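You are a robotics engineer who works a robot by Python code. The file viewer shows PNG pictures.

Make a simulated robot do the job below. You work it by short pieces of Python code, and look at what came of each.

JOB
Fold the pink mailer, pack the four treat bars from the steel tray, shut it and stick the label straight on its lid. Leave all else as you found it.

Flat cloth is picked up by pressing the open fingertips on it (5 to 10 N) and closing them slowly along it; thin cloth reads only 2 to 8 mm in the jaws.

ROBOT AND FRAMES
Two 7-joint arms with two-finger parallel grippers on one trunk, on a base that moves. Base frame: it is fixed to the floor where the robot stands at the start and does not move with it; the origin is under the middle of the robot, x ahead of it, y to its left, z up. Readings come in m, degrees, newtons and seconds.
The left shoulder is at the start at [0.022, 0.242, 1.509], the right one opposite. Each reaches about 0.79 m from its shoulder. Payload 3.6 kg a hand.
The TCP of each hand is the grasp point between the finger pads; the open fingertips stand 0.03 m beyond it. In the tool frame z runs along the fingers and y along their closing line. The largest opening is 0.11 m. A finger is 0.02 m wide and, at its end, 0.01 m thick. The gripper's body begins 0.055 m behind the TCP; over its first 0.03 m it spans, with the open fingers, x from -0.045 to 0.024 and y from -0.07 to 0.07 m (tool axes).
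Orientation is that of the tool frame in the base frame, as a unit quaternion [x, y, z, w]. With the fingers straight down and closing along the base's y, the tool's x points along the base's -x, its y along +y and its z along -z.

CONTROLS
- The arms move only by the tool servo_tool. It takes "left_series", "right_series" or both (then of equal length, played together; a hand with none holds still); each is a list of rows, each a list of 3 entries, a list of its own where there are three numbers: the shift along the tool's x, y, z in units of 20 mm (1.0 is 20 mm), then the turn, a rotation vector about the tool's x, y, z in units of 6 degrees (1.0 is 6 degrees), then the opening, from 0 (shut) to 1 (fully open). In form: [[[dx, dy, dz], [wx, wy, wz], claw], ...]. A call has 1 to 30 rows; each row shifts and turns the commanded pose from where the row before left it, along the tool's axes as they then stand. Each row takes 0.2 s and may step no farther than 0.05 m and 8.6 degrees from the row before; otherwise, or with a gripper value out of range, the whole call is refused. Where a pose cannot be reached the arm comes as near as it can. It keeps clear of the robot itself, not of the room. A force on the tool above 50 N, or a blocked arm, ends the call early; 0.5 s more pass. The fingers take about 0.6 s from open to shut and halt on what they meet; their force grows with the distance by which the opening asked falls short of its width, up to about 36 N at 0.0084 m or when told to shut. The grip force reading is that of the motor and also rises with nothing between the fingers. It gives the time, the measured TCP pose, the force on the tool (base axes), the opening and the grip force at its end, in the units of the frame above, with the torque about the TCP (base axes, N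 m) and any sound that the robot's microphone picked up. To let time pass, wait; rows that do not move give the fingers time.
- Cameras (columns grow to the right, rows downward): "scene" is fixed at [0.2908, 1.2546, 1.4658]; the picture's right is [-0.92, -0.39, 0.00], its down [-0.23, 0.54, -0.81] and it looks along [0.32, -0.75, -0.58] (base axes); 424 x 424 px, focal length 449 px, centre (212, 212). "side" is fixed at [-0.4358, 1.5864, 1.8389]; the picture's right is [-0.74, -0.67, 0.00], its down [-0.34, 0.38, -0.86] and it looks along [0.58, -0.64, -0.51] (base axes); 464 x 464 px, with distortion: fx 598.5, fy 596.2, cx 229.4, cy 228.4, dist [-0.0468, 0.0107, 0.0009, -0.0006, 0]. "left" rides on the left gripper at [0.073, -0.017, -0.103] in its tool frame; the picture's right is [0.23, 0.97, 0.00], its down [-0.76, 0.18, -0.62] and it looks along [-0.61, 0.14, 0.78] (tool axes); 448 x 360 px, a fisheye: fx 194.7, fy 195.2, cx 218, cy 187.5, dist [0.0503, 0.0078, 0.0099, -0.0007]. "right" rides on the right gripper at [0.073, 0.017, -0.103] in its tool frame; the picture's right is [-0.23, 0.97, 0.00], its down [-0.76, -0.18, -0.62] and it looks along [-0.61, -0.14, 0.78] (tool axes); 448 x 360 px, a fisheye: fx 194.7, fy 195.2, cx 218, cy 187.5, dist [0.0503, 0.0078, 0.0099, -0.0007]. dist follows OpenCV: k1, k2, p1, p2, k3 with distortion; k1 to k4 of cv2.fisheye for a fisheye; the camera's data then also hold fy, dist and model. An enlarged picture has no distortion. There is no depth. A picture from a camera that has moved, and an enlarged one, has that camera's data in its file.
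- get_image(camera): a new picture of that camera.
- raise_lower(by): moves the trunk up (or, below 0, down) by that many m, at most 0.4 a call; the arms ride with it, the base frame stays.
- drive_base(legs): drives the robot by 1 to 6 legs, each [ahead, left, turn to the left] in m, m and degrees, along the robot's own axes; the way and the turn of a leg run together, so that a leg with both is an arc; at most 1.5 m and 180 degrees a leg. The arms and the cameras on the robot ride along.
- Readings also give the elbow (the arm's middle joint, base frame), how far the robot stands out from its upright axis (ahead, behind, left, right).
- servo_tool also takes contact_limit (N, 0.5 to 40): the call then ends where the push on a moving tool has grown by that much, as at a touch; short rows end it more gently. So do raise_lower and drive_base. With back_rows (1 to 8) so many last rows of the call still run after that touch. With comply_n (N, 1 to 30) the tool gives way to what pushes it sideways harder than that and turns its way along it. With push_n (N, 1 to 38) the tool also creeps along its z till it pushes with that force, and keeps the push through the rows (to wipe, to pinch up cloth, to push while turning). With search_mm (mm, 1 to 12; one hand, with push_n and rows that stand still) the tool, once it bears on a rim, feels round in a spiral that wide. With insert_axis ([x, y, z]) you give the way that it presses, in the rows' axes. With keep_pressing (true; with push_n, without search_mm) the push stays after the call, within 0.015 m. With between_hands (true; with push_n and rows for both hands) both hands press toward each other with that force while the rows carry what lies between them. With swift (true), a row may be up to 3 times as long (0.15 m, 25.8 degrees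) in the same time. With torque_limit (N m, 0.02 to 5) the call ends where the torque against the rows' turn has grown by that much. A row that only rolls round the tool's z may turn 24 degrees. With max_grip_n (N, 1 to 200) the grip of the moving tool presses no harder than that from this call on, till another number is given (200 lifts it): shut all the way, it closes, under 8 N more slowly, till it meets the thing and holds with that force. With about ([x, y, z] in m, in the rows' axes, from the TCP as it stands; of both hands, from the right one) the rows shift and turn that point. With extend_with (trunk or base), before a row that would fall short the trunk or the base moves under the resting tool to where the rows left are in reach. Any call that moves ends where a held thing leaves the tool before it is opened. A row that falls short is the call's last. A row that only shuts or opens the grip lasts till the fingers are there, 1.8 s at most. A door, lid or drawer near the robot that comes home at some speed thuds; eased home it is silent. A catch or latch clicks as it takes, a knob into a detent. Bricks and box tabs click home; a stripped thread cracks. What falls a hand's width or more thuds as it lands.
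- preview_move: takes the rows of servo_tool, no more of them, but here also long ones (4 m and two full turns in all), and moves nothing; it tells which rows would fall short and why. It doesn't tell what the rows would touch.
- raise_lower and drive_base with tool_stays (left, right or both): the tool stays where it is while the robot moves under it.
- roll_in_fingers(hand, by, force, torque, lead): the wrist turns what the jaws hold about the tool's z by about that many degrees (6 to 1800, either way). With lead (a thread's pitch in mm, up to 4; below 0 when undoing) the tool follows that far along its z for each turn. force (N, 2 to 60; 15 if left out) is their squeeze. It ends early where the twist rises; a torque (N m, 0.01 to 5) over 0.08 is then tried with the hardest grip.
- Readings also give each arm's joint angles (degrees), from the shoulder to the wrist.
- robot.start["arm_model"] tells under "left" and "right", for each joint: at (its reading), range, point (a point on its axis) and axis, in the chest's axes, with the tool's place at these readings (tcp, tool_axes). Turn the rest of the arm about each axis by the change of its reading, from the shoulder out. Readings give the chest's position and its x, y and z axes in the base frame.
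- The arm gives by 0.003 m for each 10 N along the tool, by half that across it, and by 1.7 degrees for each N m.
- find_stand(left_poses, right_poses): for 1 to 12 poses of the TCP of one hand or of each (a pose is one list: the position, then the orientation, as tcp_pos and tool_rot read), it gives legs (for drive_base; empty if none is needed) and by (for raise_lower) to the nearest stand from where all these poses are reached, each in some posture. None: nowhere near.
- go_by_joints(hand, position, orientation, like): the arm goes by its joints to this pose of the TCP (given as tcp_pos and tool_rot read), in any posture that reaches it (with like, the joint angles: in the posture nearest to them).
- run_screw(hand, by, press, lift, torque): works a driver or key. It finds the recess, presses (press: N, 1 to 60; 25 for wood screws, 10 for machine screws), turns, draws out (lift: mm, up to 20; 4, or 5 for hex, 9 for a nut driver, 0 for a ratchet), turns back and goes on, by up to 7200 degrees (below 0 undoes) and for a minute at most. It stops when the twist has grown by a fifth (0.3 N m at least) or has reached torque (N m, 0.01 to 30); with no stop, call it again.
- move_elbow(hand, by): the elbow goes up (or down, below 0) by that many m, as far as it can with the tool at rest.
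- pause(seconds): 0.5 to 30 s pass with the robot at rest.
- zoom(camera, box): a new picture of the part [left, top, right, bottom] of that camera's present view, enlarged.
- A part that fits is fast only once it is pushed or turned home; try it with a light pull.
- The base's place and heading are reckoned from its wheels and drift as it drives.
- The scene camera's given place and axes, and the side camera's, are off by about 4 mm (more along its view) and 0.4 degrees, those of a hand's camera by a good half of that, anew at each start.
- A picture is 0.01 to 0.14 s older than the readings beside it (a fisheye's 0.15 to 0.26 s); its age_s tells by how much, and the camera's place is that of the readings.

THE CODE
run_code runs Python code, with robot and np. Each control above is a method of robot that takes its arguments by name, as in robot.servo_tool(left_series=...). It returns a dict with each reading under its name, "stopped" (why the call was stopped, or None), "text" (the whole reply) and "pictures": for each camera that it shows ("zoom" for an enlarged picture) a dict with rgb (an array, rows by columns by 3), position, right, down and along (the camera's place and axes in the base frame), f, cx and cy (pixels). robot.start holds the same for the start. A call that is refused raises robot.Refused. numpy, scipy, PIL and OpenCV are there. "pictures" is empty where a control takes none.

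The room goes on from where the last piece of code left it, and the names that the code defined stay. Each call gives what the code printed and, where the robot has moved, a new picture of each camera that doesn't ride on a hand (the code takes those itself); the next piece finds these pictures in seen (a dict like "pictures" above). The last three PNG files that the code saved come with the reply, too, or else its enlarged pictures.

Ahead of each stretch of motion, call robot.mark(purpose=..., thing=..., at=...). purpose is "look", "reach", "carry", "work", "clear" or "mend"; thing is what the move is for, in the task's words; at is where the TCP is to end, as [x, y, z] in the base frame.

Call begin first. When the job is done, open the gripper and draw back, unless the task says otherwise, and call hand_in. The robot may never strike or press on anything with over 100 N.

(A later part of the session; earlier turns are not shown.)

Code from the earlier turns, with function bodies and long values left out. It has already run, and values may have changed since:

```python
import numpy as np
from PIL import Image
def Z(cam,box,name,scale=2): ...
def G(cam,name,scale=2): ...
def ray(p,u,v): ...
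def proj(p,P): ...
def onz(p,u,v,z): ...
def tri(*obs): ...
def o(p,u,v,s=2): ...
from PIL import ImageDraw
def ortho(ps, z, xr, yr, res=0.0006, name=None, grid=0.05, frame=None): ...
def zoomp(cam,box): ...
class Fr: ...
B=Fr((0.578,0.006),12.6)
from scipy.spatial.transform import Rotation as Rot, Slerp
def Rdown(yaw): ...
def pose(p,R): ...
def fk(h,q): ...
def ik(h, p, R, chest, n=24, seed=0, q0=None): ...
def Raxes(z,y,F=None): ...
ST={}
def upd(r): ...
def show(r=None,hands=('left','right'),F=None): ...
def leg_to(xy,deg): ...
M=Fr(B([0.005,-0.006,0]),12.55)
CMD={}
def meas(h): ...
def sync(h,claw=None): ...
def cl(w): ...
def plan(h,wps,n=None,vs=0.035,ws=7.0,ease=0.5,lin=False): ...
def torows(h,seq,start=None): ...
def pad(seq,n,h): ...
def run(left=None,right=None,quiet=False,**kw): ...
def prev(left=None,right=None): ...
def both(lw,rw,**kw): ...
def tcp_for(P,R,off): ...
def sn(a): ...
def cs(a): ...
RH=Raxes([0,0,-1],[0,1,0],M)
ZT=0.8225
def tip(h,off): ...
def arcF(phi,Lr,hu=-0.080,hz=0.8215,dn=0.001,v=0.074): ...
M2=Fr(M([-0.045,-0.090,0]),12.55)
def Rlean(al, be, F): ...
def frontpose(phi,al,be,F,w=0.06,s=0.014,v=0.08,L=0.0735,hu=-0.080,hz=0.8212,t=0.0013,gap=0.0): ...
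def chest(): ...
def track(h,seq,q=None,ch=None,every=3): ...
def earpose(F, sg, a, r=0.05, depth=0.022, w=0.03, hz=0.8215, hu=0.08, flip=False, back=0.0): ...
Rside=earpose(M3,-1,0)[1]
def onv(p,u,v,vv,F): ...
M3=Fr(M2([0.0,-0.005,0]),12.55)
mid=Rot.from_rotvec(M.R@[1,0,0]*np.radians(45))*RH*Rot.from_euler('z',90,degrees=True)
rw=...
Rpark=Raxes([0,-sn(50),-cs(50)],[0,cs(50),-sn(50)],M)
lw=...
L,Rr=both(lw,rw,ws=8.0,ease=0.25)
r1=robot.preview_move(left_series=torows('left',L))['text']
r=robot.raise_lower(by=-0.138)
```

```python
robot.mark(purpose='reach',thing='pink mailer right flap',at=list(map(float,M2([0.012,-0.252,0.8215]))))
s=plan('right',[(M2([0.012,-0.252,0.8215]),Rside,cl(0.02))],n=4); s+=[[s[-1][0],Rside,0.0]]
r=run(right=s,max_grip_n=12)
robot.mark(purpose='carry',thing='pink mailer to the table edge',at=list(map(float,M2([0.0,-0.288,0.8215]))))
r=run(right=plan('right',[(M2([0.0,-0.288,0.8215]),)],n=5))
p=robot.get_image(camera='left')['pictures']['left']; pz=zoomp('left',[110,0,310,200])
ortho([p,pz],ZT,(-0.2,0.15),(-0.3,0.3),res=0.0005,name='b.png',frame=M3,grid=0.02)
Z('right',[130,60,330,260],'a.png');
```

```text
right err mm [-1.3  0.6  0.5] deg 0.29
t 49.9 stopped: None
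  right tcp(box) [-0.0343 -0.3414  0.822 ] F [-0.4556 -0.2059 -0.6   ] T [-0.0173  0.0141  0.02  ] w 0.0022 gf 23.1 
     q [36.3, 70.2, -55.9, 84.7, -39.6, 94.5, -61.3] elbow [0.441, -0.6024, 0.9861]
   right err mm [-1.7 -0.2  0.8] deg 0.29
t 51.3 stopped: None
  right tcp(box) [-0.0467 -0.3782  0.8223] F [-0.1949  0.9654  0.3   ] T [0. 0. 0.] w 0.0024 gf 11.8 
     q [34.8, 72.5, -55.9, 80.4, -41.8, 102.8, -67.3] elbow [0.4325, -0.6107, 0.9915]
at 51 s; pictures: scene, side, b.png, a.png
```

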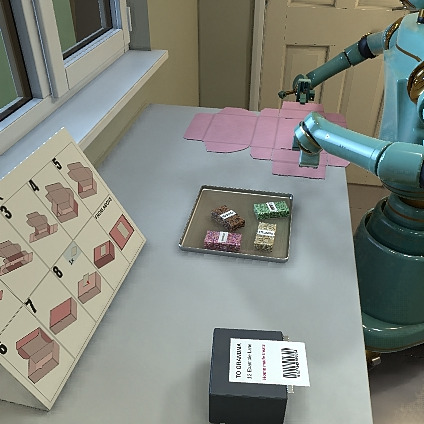

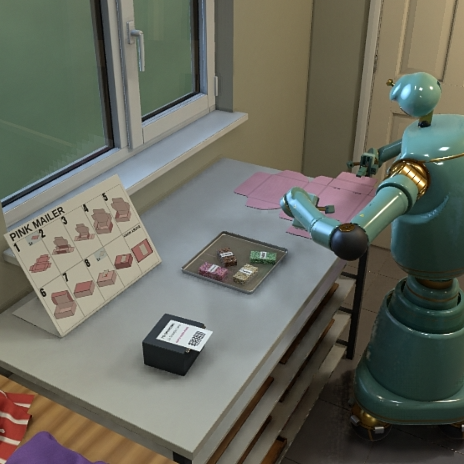

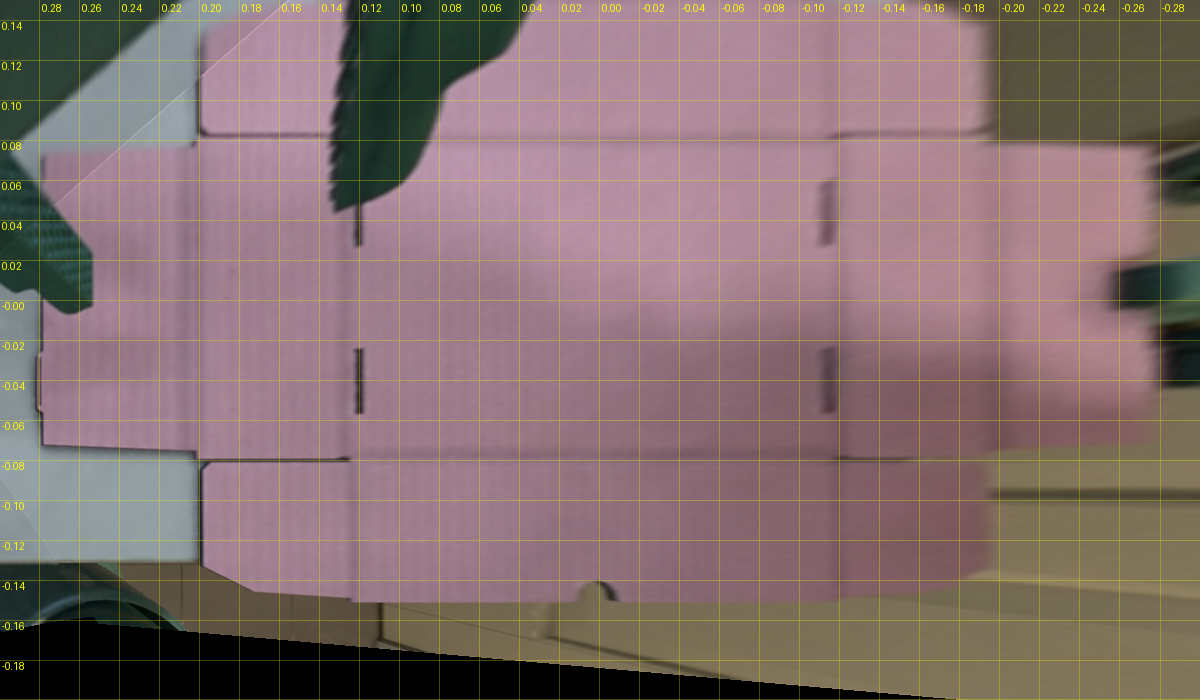

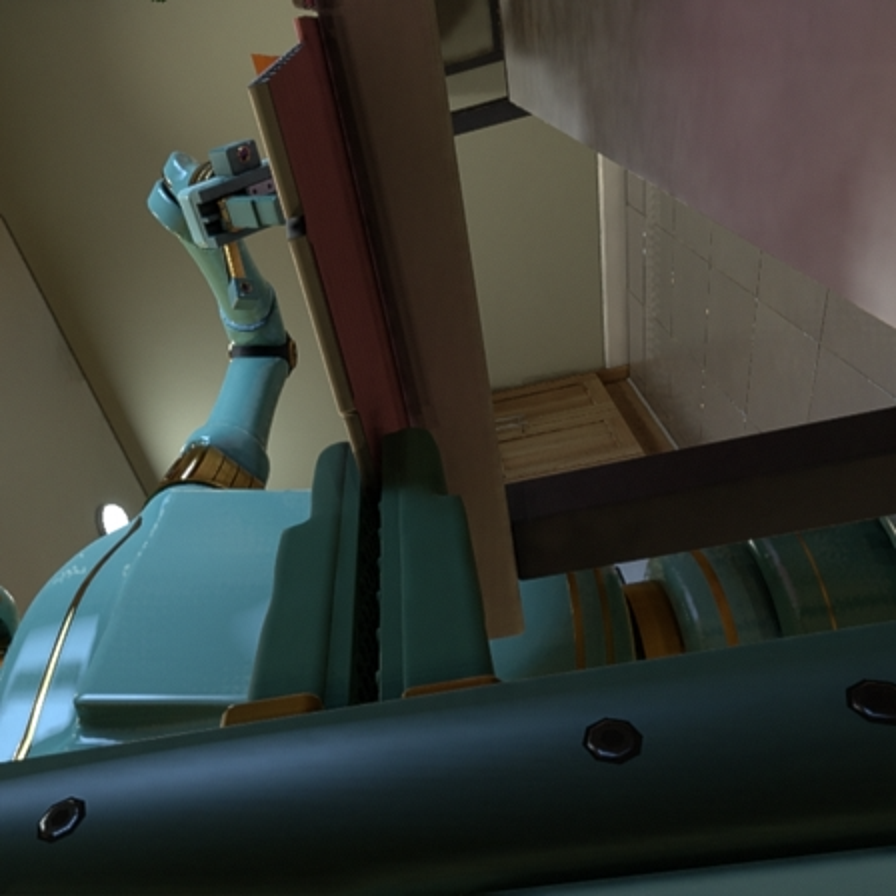

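```python
M3=Fr(M3([0.0005,0.001,0]),12.55)
e0=earpose(M3,-1,0,w=0.022,depth=0.021)
robot.mark(purpose='reach',thing='front wall of the pink mailer, by its ear',at=list(map(float,e0[0])))
c=CMD['right']
s=[[c[0],c[1],cl(0.022)]]; CMD['right']=s[0]
s+=plan('right',[(M3([-0.10,-0.278,0.8215]),),(M3([-0.128,-0.245,0.8215]),),e0],n=9); CMD['right']=c
r=run(right=s)
Z('right',[130,60,330,260],'a.png');
```

```text
right err mm [-0.2 -1.3  0.9] deg 0.37
t 53.9 stopped: None
  right tcp(box) [-0.1747 -0.3003  0.8224] F [-0.1518  0.2387  0.    ] T [-0.0412 -0.0011  0.01  ] w 0.0224 gf 0.1 
     q [16.7, 86.9, -61.3, 112.1, -23.5, 77.1, -79.3] elbow [0.4006, -0.6392, 1.0549]
at 54 s; pictures: scene, side, a.png
```

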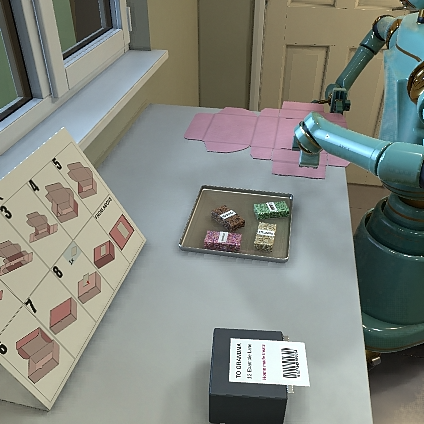

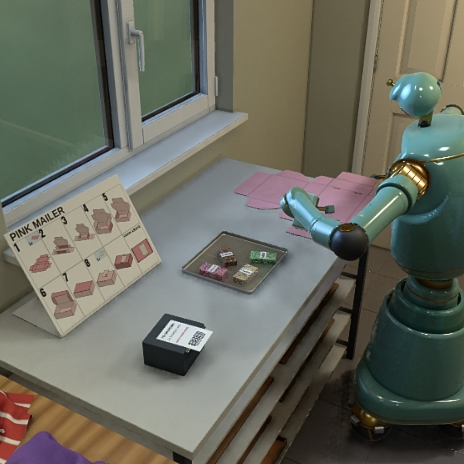

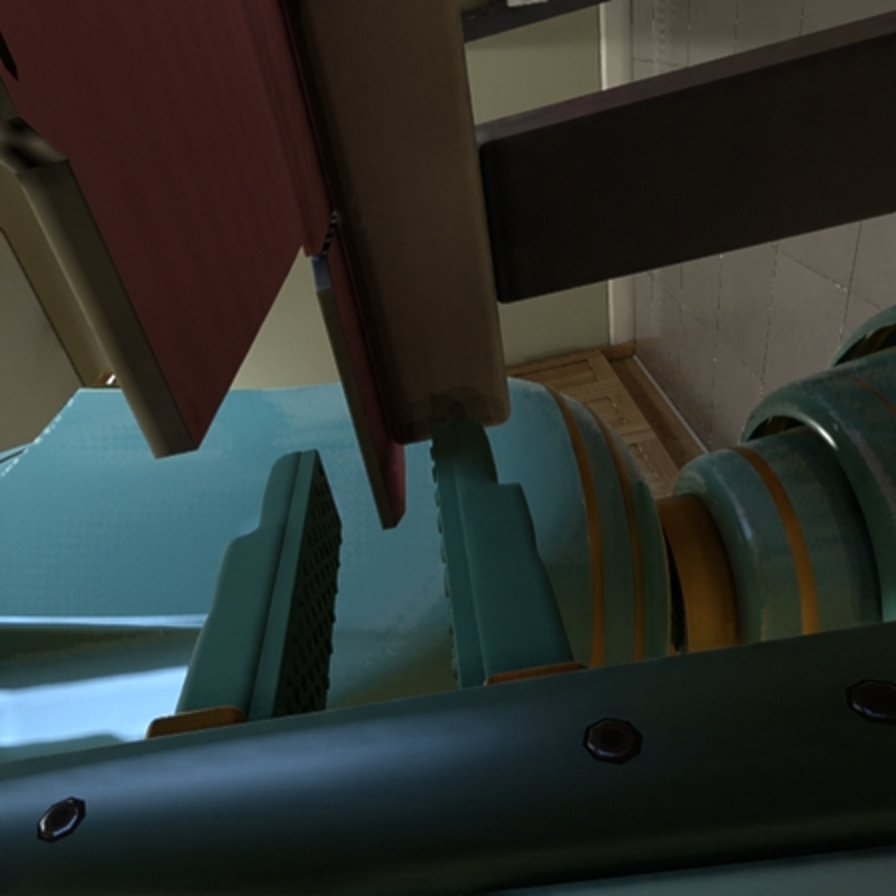

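```python
E=lambda sg,a,w=0.0,**k: earpose(M3,sg,a,w=w,depth=0.021,**k)
robot.mark(purpose='work',thing='fold up the front wall',at=list(map(float,E(-1,105)[0])))
r=run(right=[E(-1,0)],max_grip_n=25,quiet=True)
r=run(right=[E(-1,a) for a in (2,6,12,19,26,33,40,47,53,57)],contact_limit=12)
Z('scene',[260,80,380,200],'a.png'); G('left','b.png'); G('right','c.png');
```

```text
right err mm [ 0.7 -1.1  0.7] deg 0.66
t 58.0 stopped: None
  right tcp(box) [-0.151  -0.3001  0.8641] F [-0.3146 -0.0324  1.5   ] T [ 0.1235 -0.2734  0.08  ] w 0.0024 gf 23.1 
     q [19.3, 90.9, -57.1, 116.1, -21.0, 76.6, -16.8] elbow [0.4016, -0.6388, 1.0787]
at 58 s; pictures: scene, side, a.png, b.png, c.png
```

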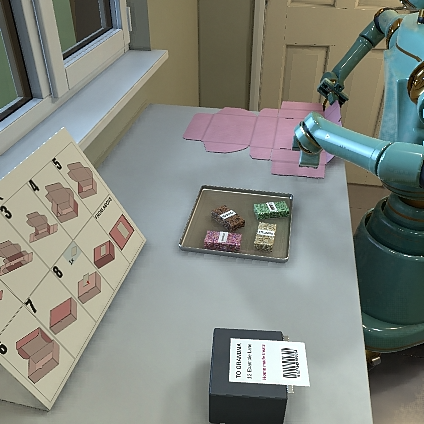

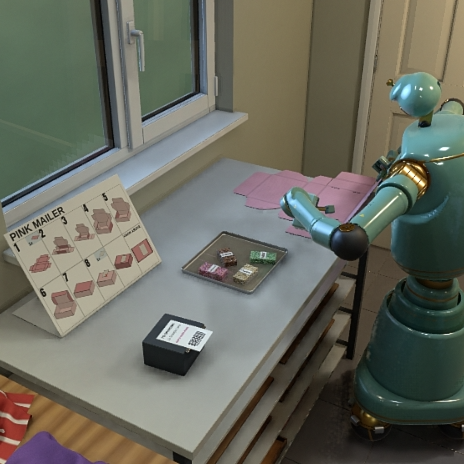

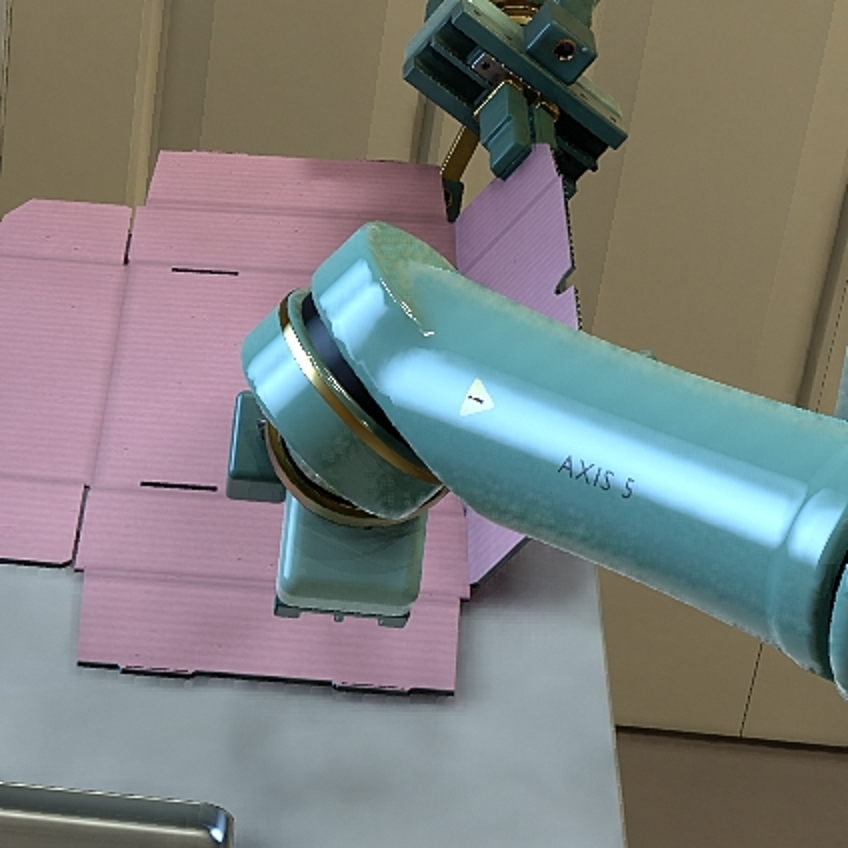

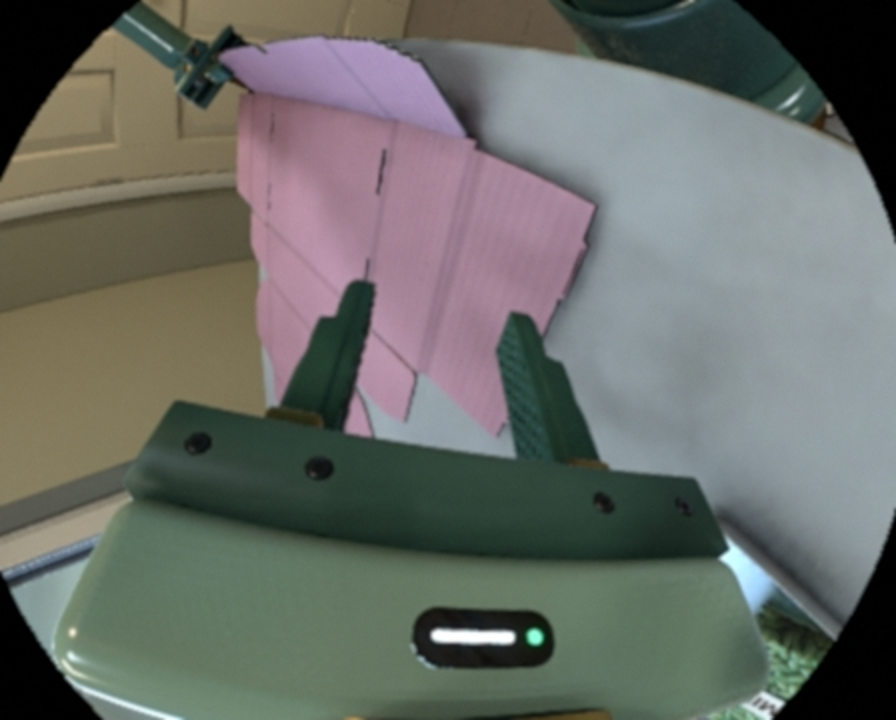

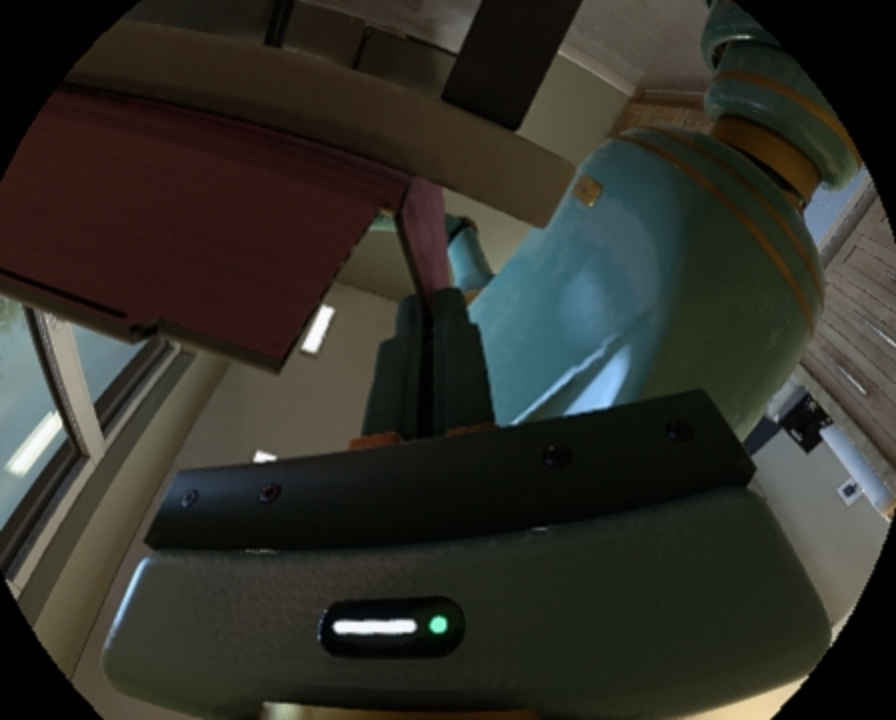

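```python
p=robot.get_image(camera='left')['pictures']['left']; pz=zoomp('left',[110,0,310,200])
ortho([p,pz],ZT,(-0.2,0.15),(-0.3,0.3),res=0.0005,name='a.png',frame=M3,grid=0.02)
a=zoomp('scene',[240,90,360,210]); b=zoomp('scene',[170,90,290,210])
ortho([b,a],0.819,(-0.22,0.36),(-0.4,0.22),res=0.0006,name='b.png',frame=B,grid=0.02)
```

```text
at 58 s; pictures: a.png, b.png
```

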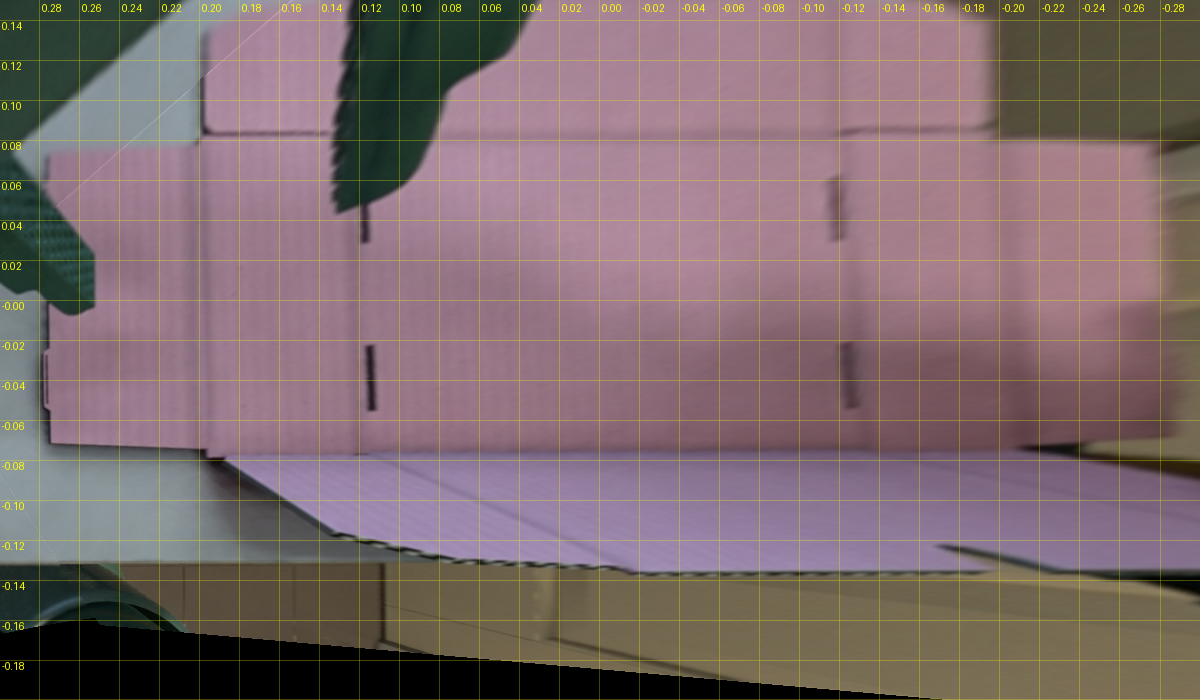

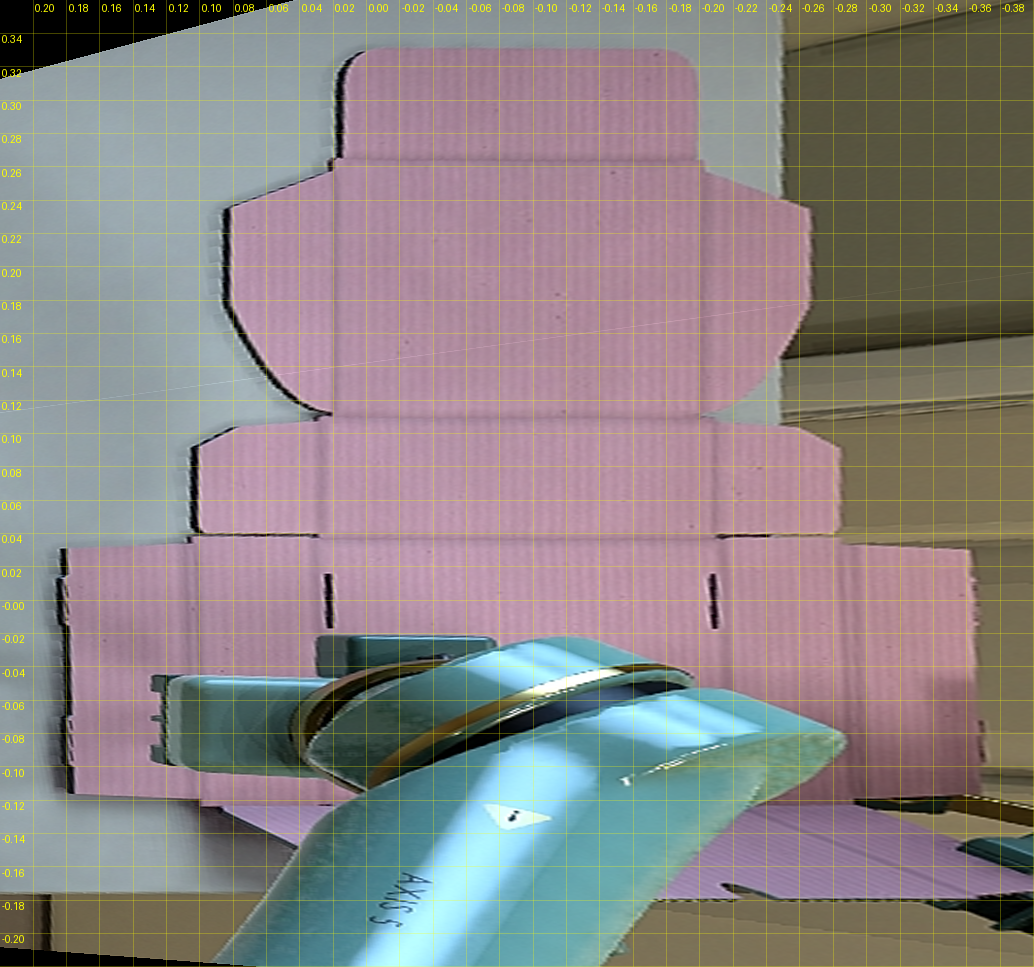

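```python
def hingeM(h,H,ax,n=3):
    r=robot.servo_tool(**{h+'_series':torows(h,[CMD[h]]*n)}); upd(r)
    F=np.array(ST[h+'_force']);T=np.array(ST[h+'_ft_torque']); p=np.array(ST[h+'_tcp_pos'])
    return float((T+np.cross(p-H,F))@ax), F@M.R, T@M.R
def rM(h,H,ax):
    F=np.array(ST[h+'_force']);T=np.array(ST[h+'_ft_torque']); p=np.array(ST[h+'_tcp_pos'])
    return round(float((T+np.cross(p-H,F))@ax),3)
Hf=M3([-0.08,0,0.8215]); vax=M.R@[0,1,0]
r=run(right=[E(-1,a) for a in (61,68,75,82,89,96,102,107,110)],contact_limit=12)
print('M',rM('right',Hf,vax))
Z('scene',[290,70,380,160],'a.png'); G('left','b.png')
r=run(right=[E(-1,a) for a in (106,100,94,90)]+[E(-1,90)]*2)
print('M',rM('right',Hf,vax))
G('right','c.png');
```

```text
right err mm [ 1.2 -0.8  1. ] deg 0.41
t 60.5 stopped: None
  right tcp(box) [-0.1062 -0.2998  0.8695] F [0.0435 0.1952 0.7   ] T [-0.0597 -0.2223 -0.02  ] w 0.0022 gf 22.7 
     q [23.9, 85.5, -52.6, 111.0, -24.9, 77.5, 46.7] elbow [0.4075, -0.6347, 1.0501]
M -0.233
   right err mm [ 0.  -0.6  1.5] deg 0.22
t 61.7 stopped: None
  right tcp(box) [-0.1245 -0.2996  0.873 ] F [-0.2063 -0.4663  0.7   ] T [ 0.0108 -0.1356 -0.01  ] w 0.0021 gf 22.0 
     q [20.7, 88.9, -53.0, 114.2, -22.0, 76.5, 22.6] elbow [0.4037, -0.6393, 1.0678]
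M -0.146
at 62 s; pictures: scene, side, a.png, b.png, c.png
```

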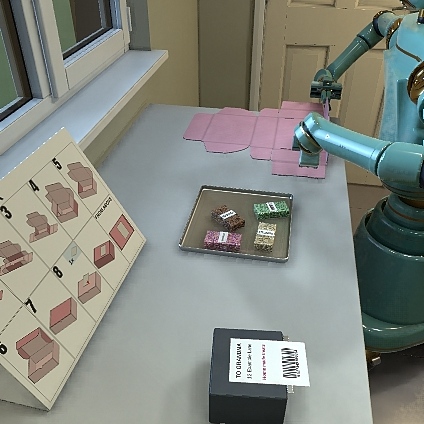

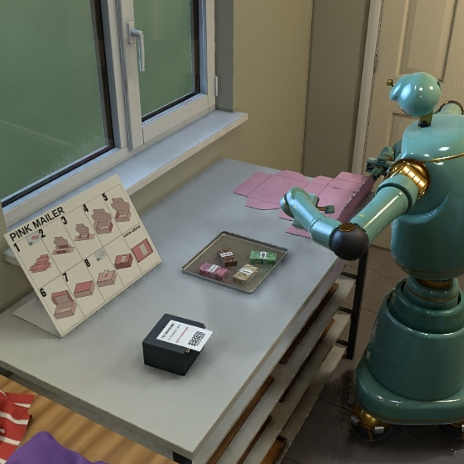

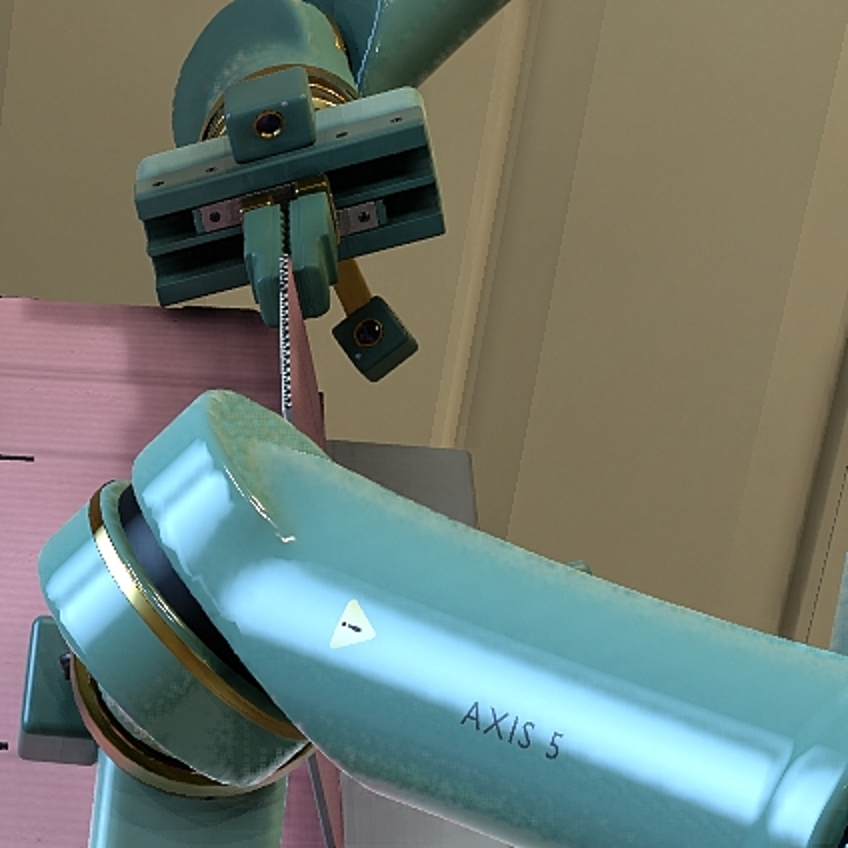

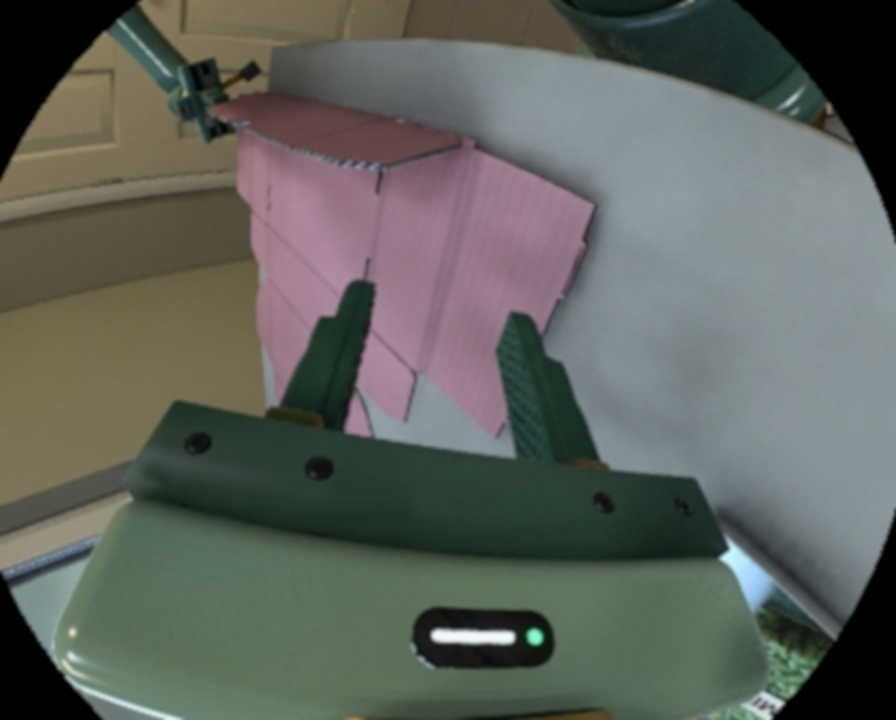

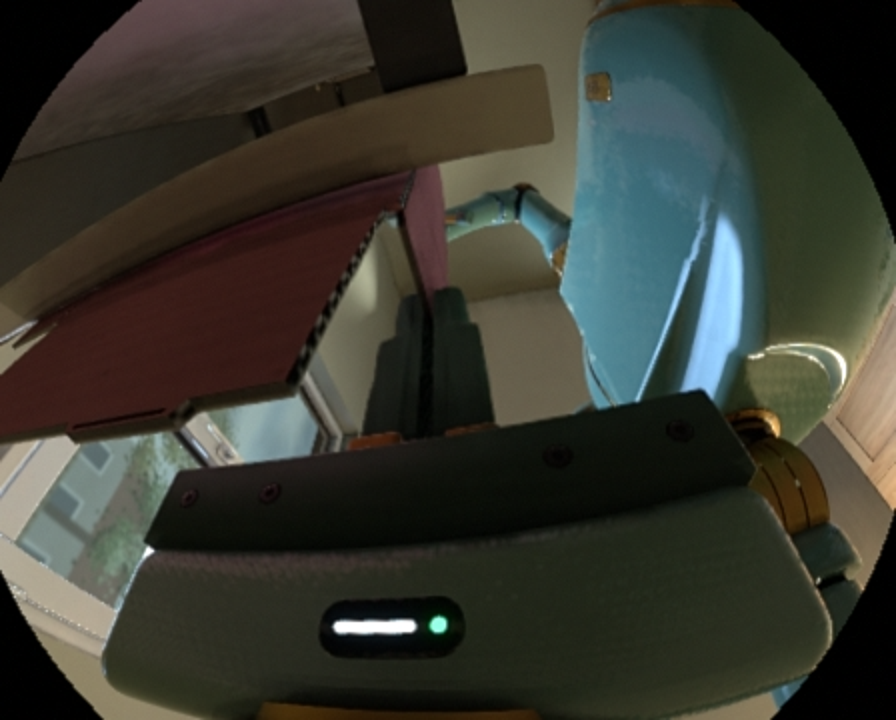

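```python
for i in range(4):
    r=robot.pause(seconds=0.5); upd(r)
    print(ST['t'],rM('right',Hf,vax),np.array(ST['right_force'])@M.R,np.array(ST['right_ft_torque'])@M.R)
r=robot.get_image(camera='right'); print(r['text'][:600])
```

```text
62.2 -0.161 [-0.9326  0.4125 -0.2   ] [ 0.0466 -0.1128  0.04  ]
62.7 -0.168 [-0.7374  0.3691  0.2   ] [ 0.0325 -0.1302  0.02  ]
63.2 -0.19 [-0.5529  0.7378  0.4   ] [ 0.0357 -0.1616  0.01  ]
63.8 -0.087 [ 0.466  -1.1282  0.5   ] [ 0.0368 -0.1106  0.01  ]
taken
at 64 s; pictures: scene, side
```

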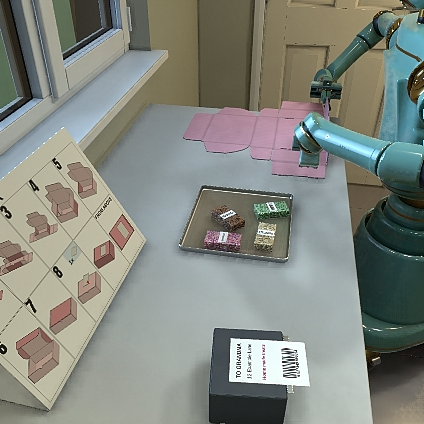

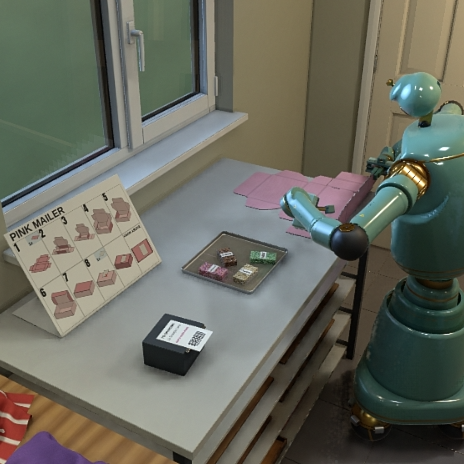

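```python
E=lambda sg,a,w=0.0,hz=0.8205,**k: earpose(M3,sg,a,w=w,depth=0.021,hz=hz,**k)
r=run(right=[E(-1,a) for a in (95,103,111,118,124,129,133,136)],contact_limit=12)
print('M',rM('right',Hf,vax))
Z('scene',[280,70,370,160],'a.png'); G('left','b.png')
if not r['stopped']:
    r=run(right=[E(-1,a) for a in (132,124,116,108,100,93,88)]+[E(-1,88)]*3)
    print('M',rM('right',Hf,vax))
```

```text
right err mm [ 0.2 -0.7  2.2] deg 0.43
t 66.1 stopped: None
  right tcp(box) [-0.0883 -0.2997  0.8574] F [-0.2928  0.0652  4.3   ] T [ 0.0227 -0.3124  0.13  ] w 0.0021 gf 23.0 
     q [26.9, 80.9, -53.2, 106.3, -28.2, 78.7, 75.3] elbow [0.4113, -0.6299, 1.0291]
M -0.478
   right err mm [ 1.2 -1.4  0.9] deg 0.15
t 68.1 stopped: None
  right tcp(box) [-0.1251 -0.3004  0.8714] F [0.2063 0.4663 0.3   ] T [-0.0586 -0.0792  0.02  ] w 0.0021 gf 22.3 
     q [18.9, 88.7, -51.4, 114.0, -22.3, 76.7, 20.3] elbow [0.4041, -0.64, 1.0671]
M -0.069
at 68 s; pictures: scene, side, a.png, b.png
```

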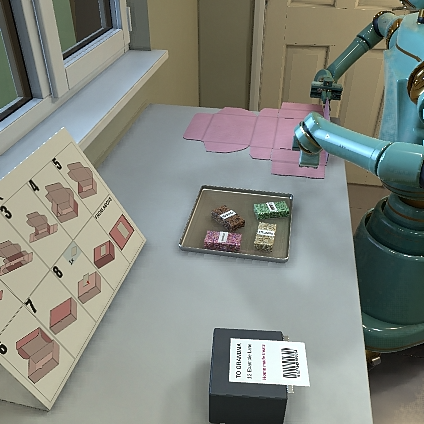

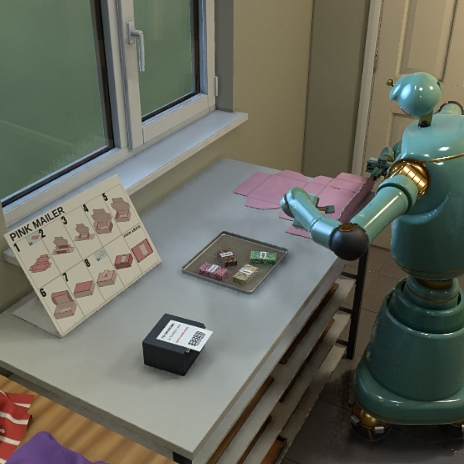

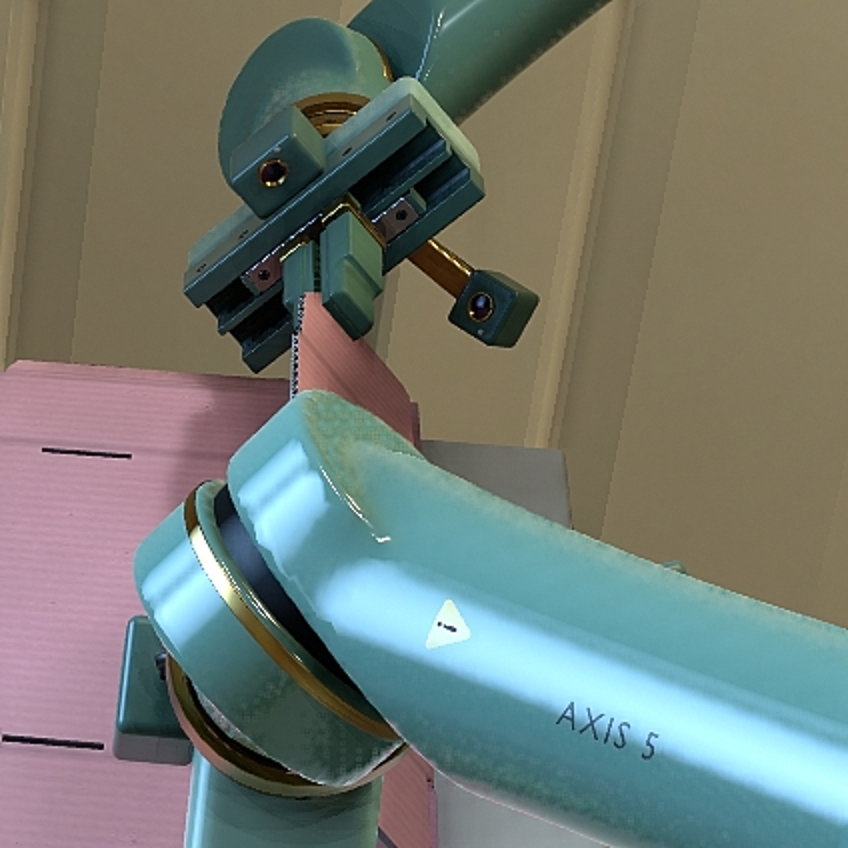

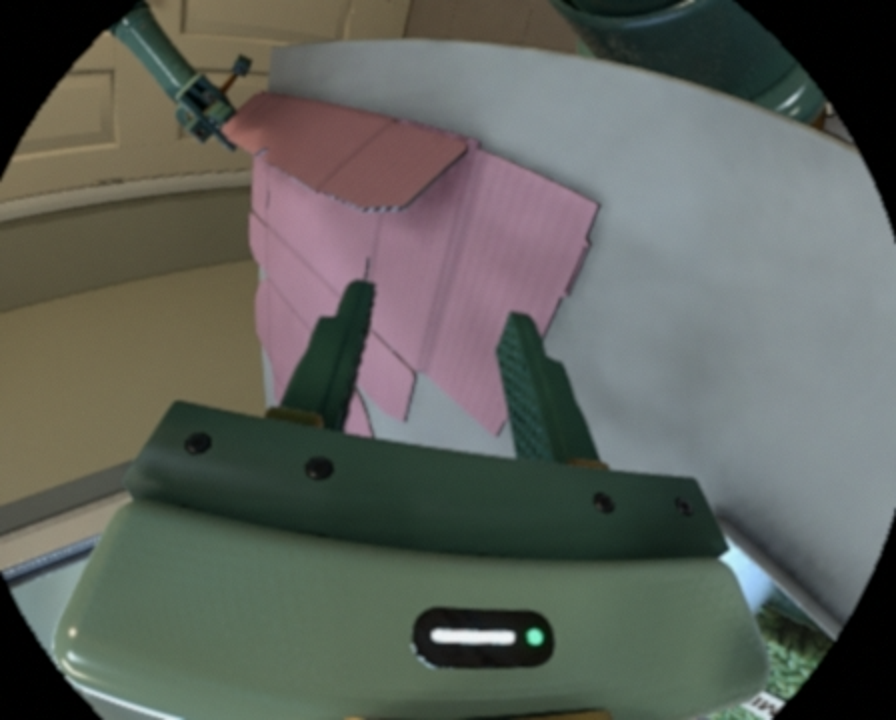

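```python
r=run(right=[E(-1,83),E(-1,79),E(-1,78,w=0.02),E(-1,78,w=0.04),E(-1,78,w=0.04)])
def wire(p,polys,name,scale=2,col=(0,255,0)):
    im=Image.fromarray(p['rgb']); im=im.resize((im.width*scale,im.height*scale),Image.BICUBIC); d=ImageDraw.Draw(im)
    for k,P in enumerate(polys):
        P=np.array(P); Q=np.vstack([np.linspace(a,b,12) for a,b in zip(P[:-1],P[1:])])
        uv=(proj(p,Q)+0.5)*scale; d.line([tuple(x) for x in uv],fill=col if not isinstance(col,list) else col[k%len(col)],width=1)
    im.save(name)
def frontpoly(F,a,hz=0.8215):
    pts=[(0.003,0.196),(0.054,0.196),(0.067,0.171),(0.070,0.120),(0.073,0.120),(0.073,-0.120),(0.070,-0.120),(0.067,-0.171),(0.054,-0.196),(0.003,-0.196)]
    return [F([-0.08-r_*cs(a),v,hz+r_*sn(a)]) for r_,v in pts]
pz=zoomp('left',[100,10,260,130])
wire(pz,[frontpoly(M3,a) for a in (60,70,80,90)],'a.png',col=[(255,0,0),(255,255,0),(0,255,0),(0,0,255)])
Z('scene',[280,70,370,160],'b.png'); G('right','c.png');
```

```text
right err mm [ 2.2 -2.   0.9] deg 0.2
t 69.5 stopped: None
  right tcp(box) [-0.1327 -0.301   0.8703] F [ 0.0759 -0.1193 -1.1   ] T [-0.0195  0.0043  0.02  ] w 0.0406 gf 0.0 
     q [17.8, 89.8, -52.0, 114.9, -21.5, 76.6, 8.3] elbow [0.4014, -0.638, 1.072]
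at 70 s; pictures: scene, side, a.png, b.png, c.png
```

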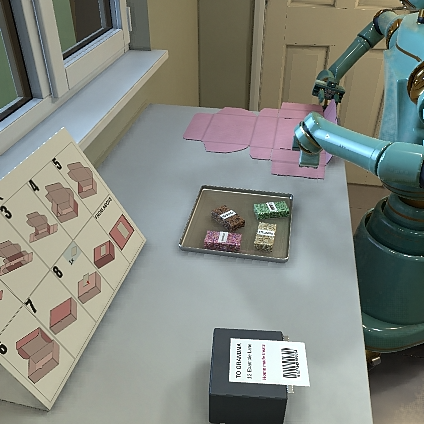

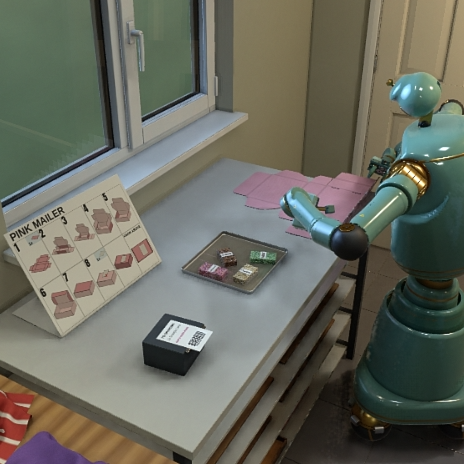

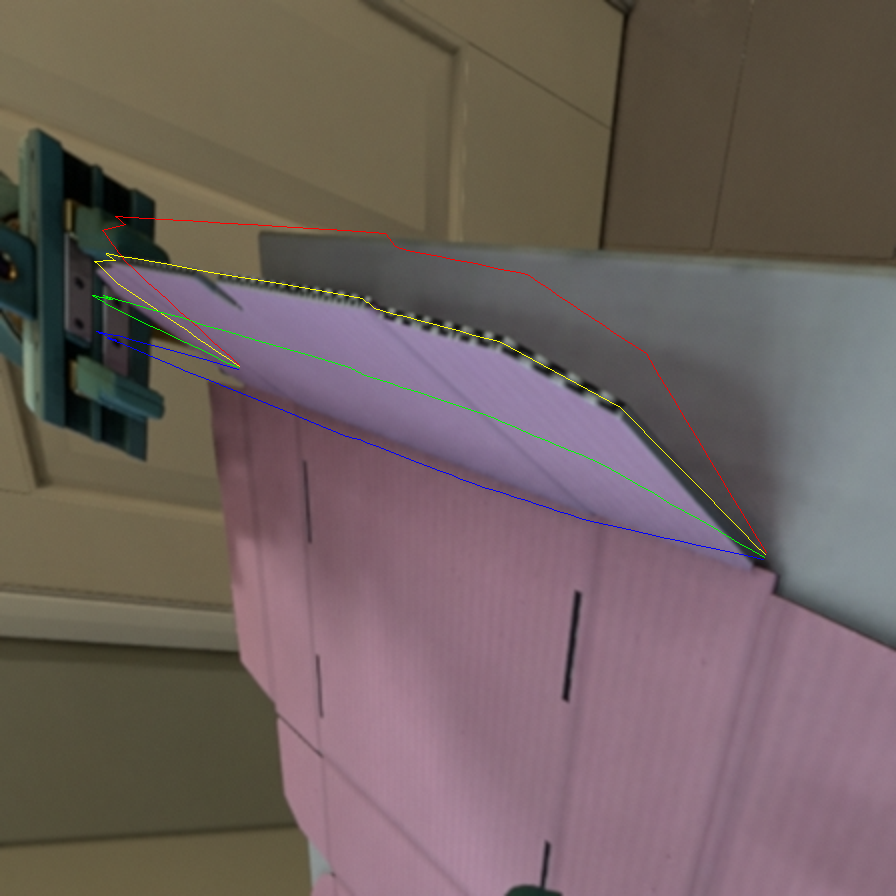

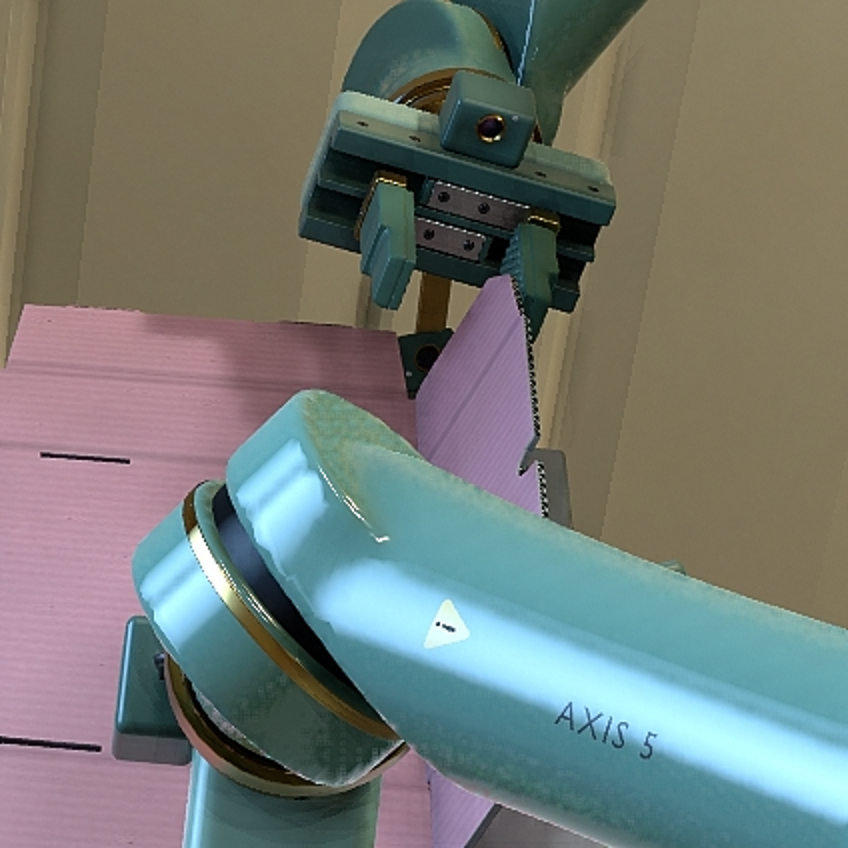

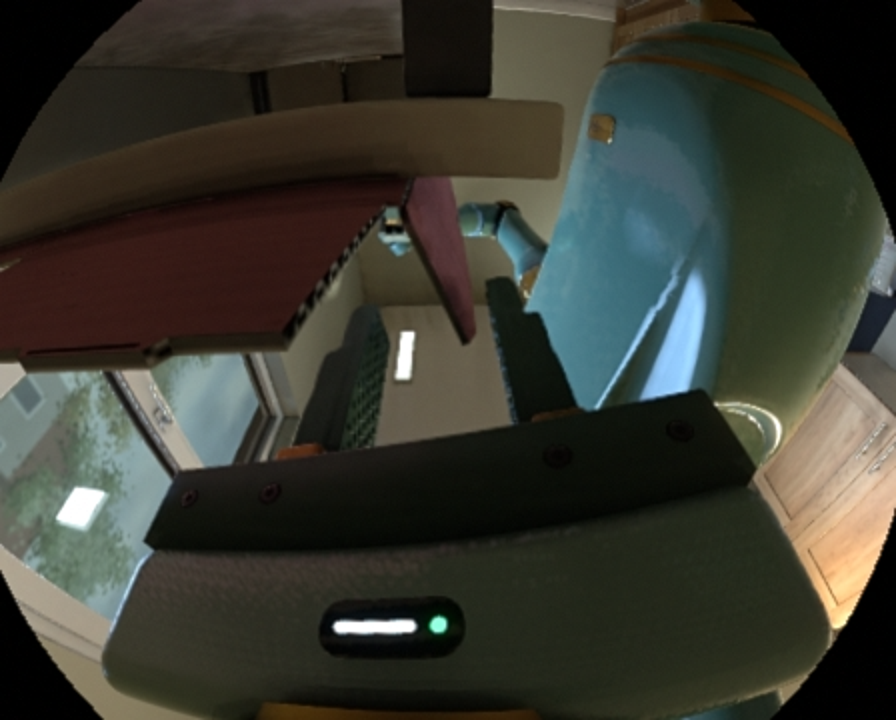

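```python
def earpose2(F,sg,a,b=0.0,r=0.048,depth=0.019,w=0.0,hz=0.8212,hu=0.080,back=0.0,flip=False):
    rad=np.array([sg*cs(a),0,sn(a)]); n=np.array([-sg*sn(a),0,cs(a)])
    e=np.array([0,-1.,0])*cs(b)+n*sn(b); z=-e; x=rad if flip else -rad
    R=Raxes(z,np.cross(z,x),F)
    return [F(np.array([sg*hu,-0.120,hz])+r*rad+e*(0.076-depth+0.03+back)),R,cl(w)]
def bb(a): return float(np.interp(a,[108,120,136,150,166],[0,-5,-12,-16,-18]))
up=[earpose2(M3,-1,a,bb(a)) for a in (73,79,86,94,102,109,116,123,130,137,144,151,157,162,165,166)]
prev(right=plan('right',[earpose2(M3,-1,70)],n=2)+up)
robot.mark(purpose='work',thing='break the front wall crease',at=list(map(float,up[-1][0])))
r=run(right=[earpose2(M3,-1,74,w=0.03),earpose2(M3,-1,70,w=0.015),earpose2(M3,-1,70)],max_grip_n=200,quiet=True)
r=run(right=up,contact_limit=12)
print('M',rM('right',Hf,vax))
pz=zoomp('left',[100,10,260,170])
wire(pz,[frontpoly(M3,a) for a in (150,160,170)],'a.png',col=[(255,0,0),(255,255,0),(0,255,0),(0,0,255)])
Z('scene',[270,70,370,170],'b.png');
```

```text
preview right 18 every row is in reach
   right err mm [0. 0. 0.] deg 0.0
t 74.5 stopped: stopped in row 15 (right hand): the force on the tool changed by as much as was asked; the commanded pose now lies on the row's line, as far along as the tool got
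  right tcp(box) [-0.09   -0.2972  0.8677] F [-0.6398  0.3473  4.8   ] T [ 0.285  -0.6064  0.18  ] w 0.0056 gf 36.5 
     q [18.8, 91.9, -45.4, 118.6, -21.2, 57.8, 102.5] elbow [0.4029, -0.6407, 1.0893]
M -0.802
at 75 s; pictures: scene, side, a.png, b.png
```

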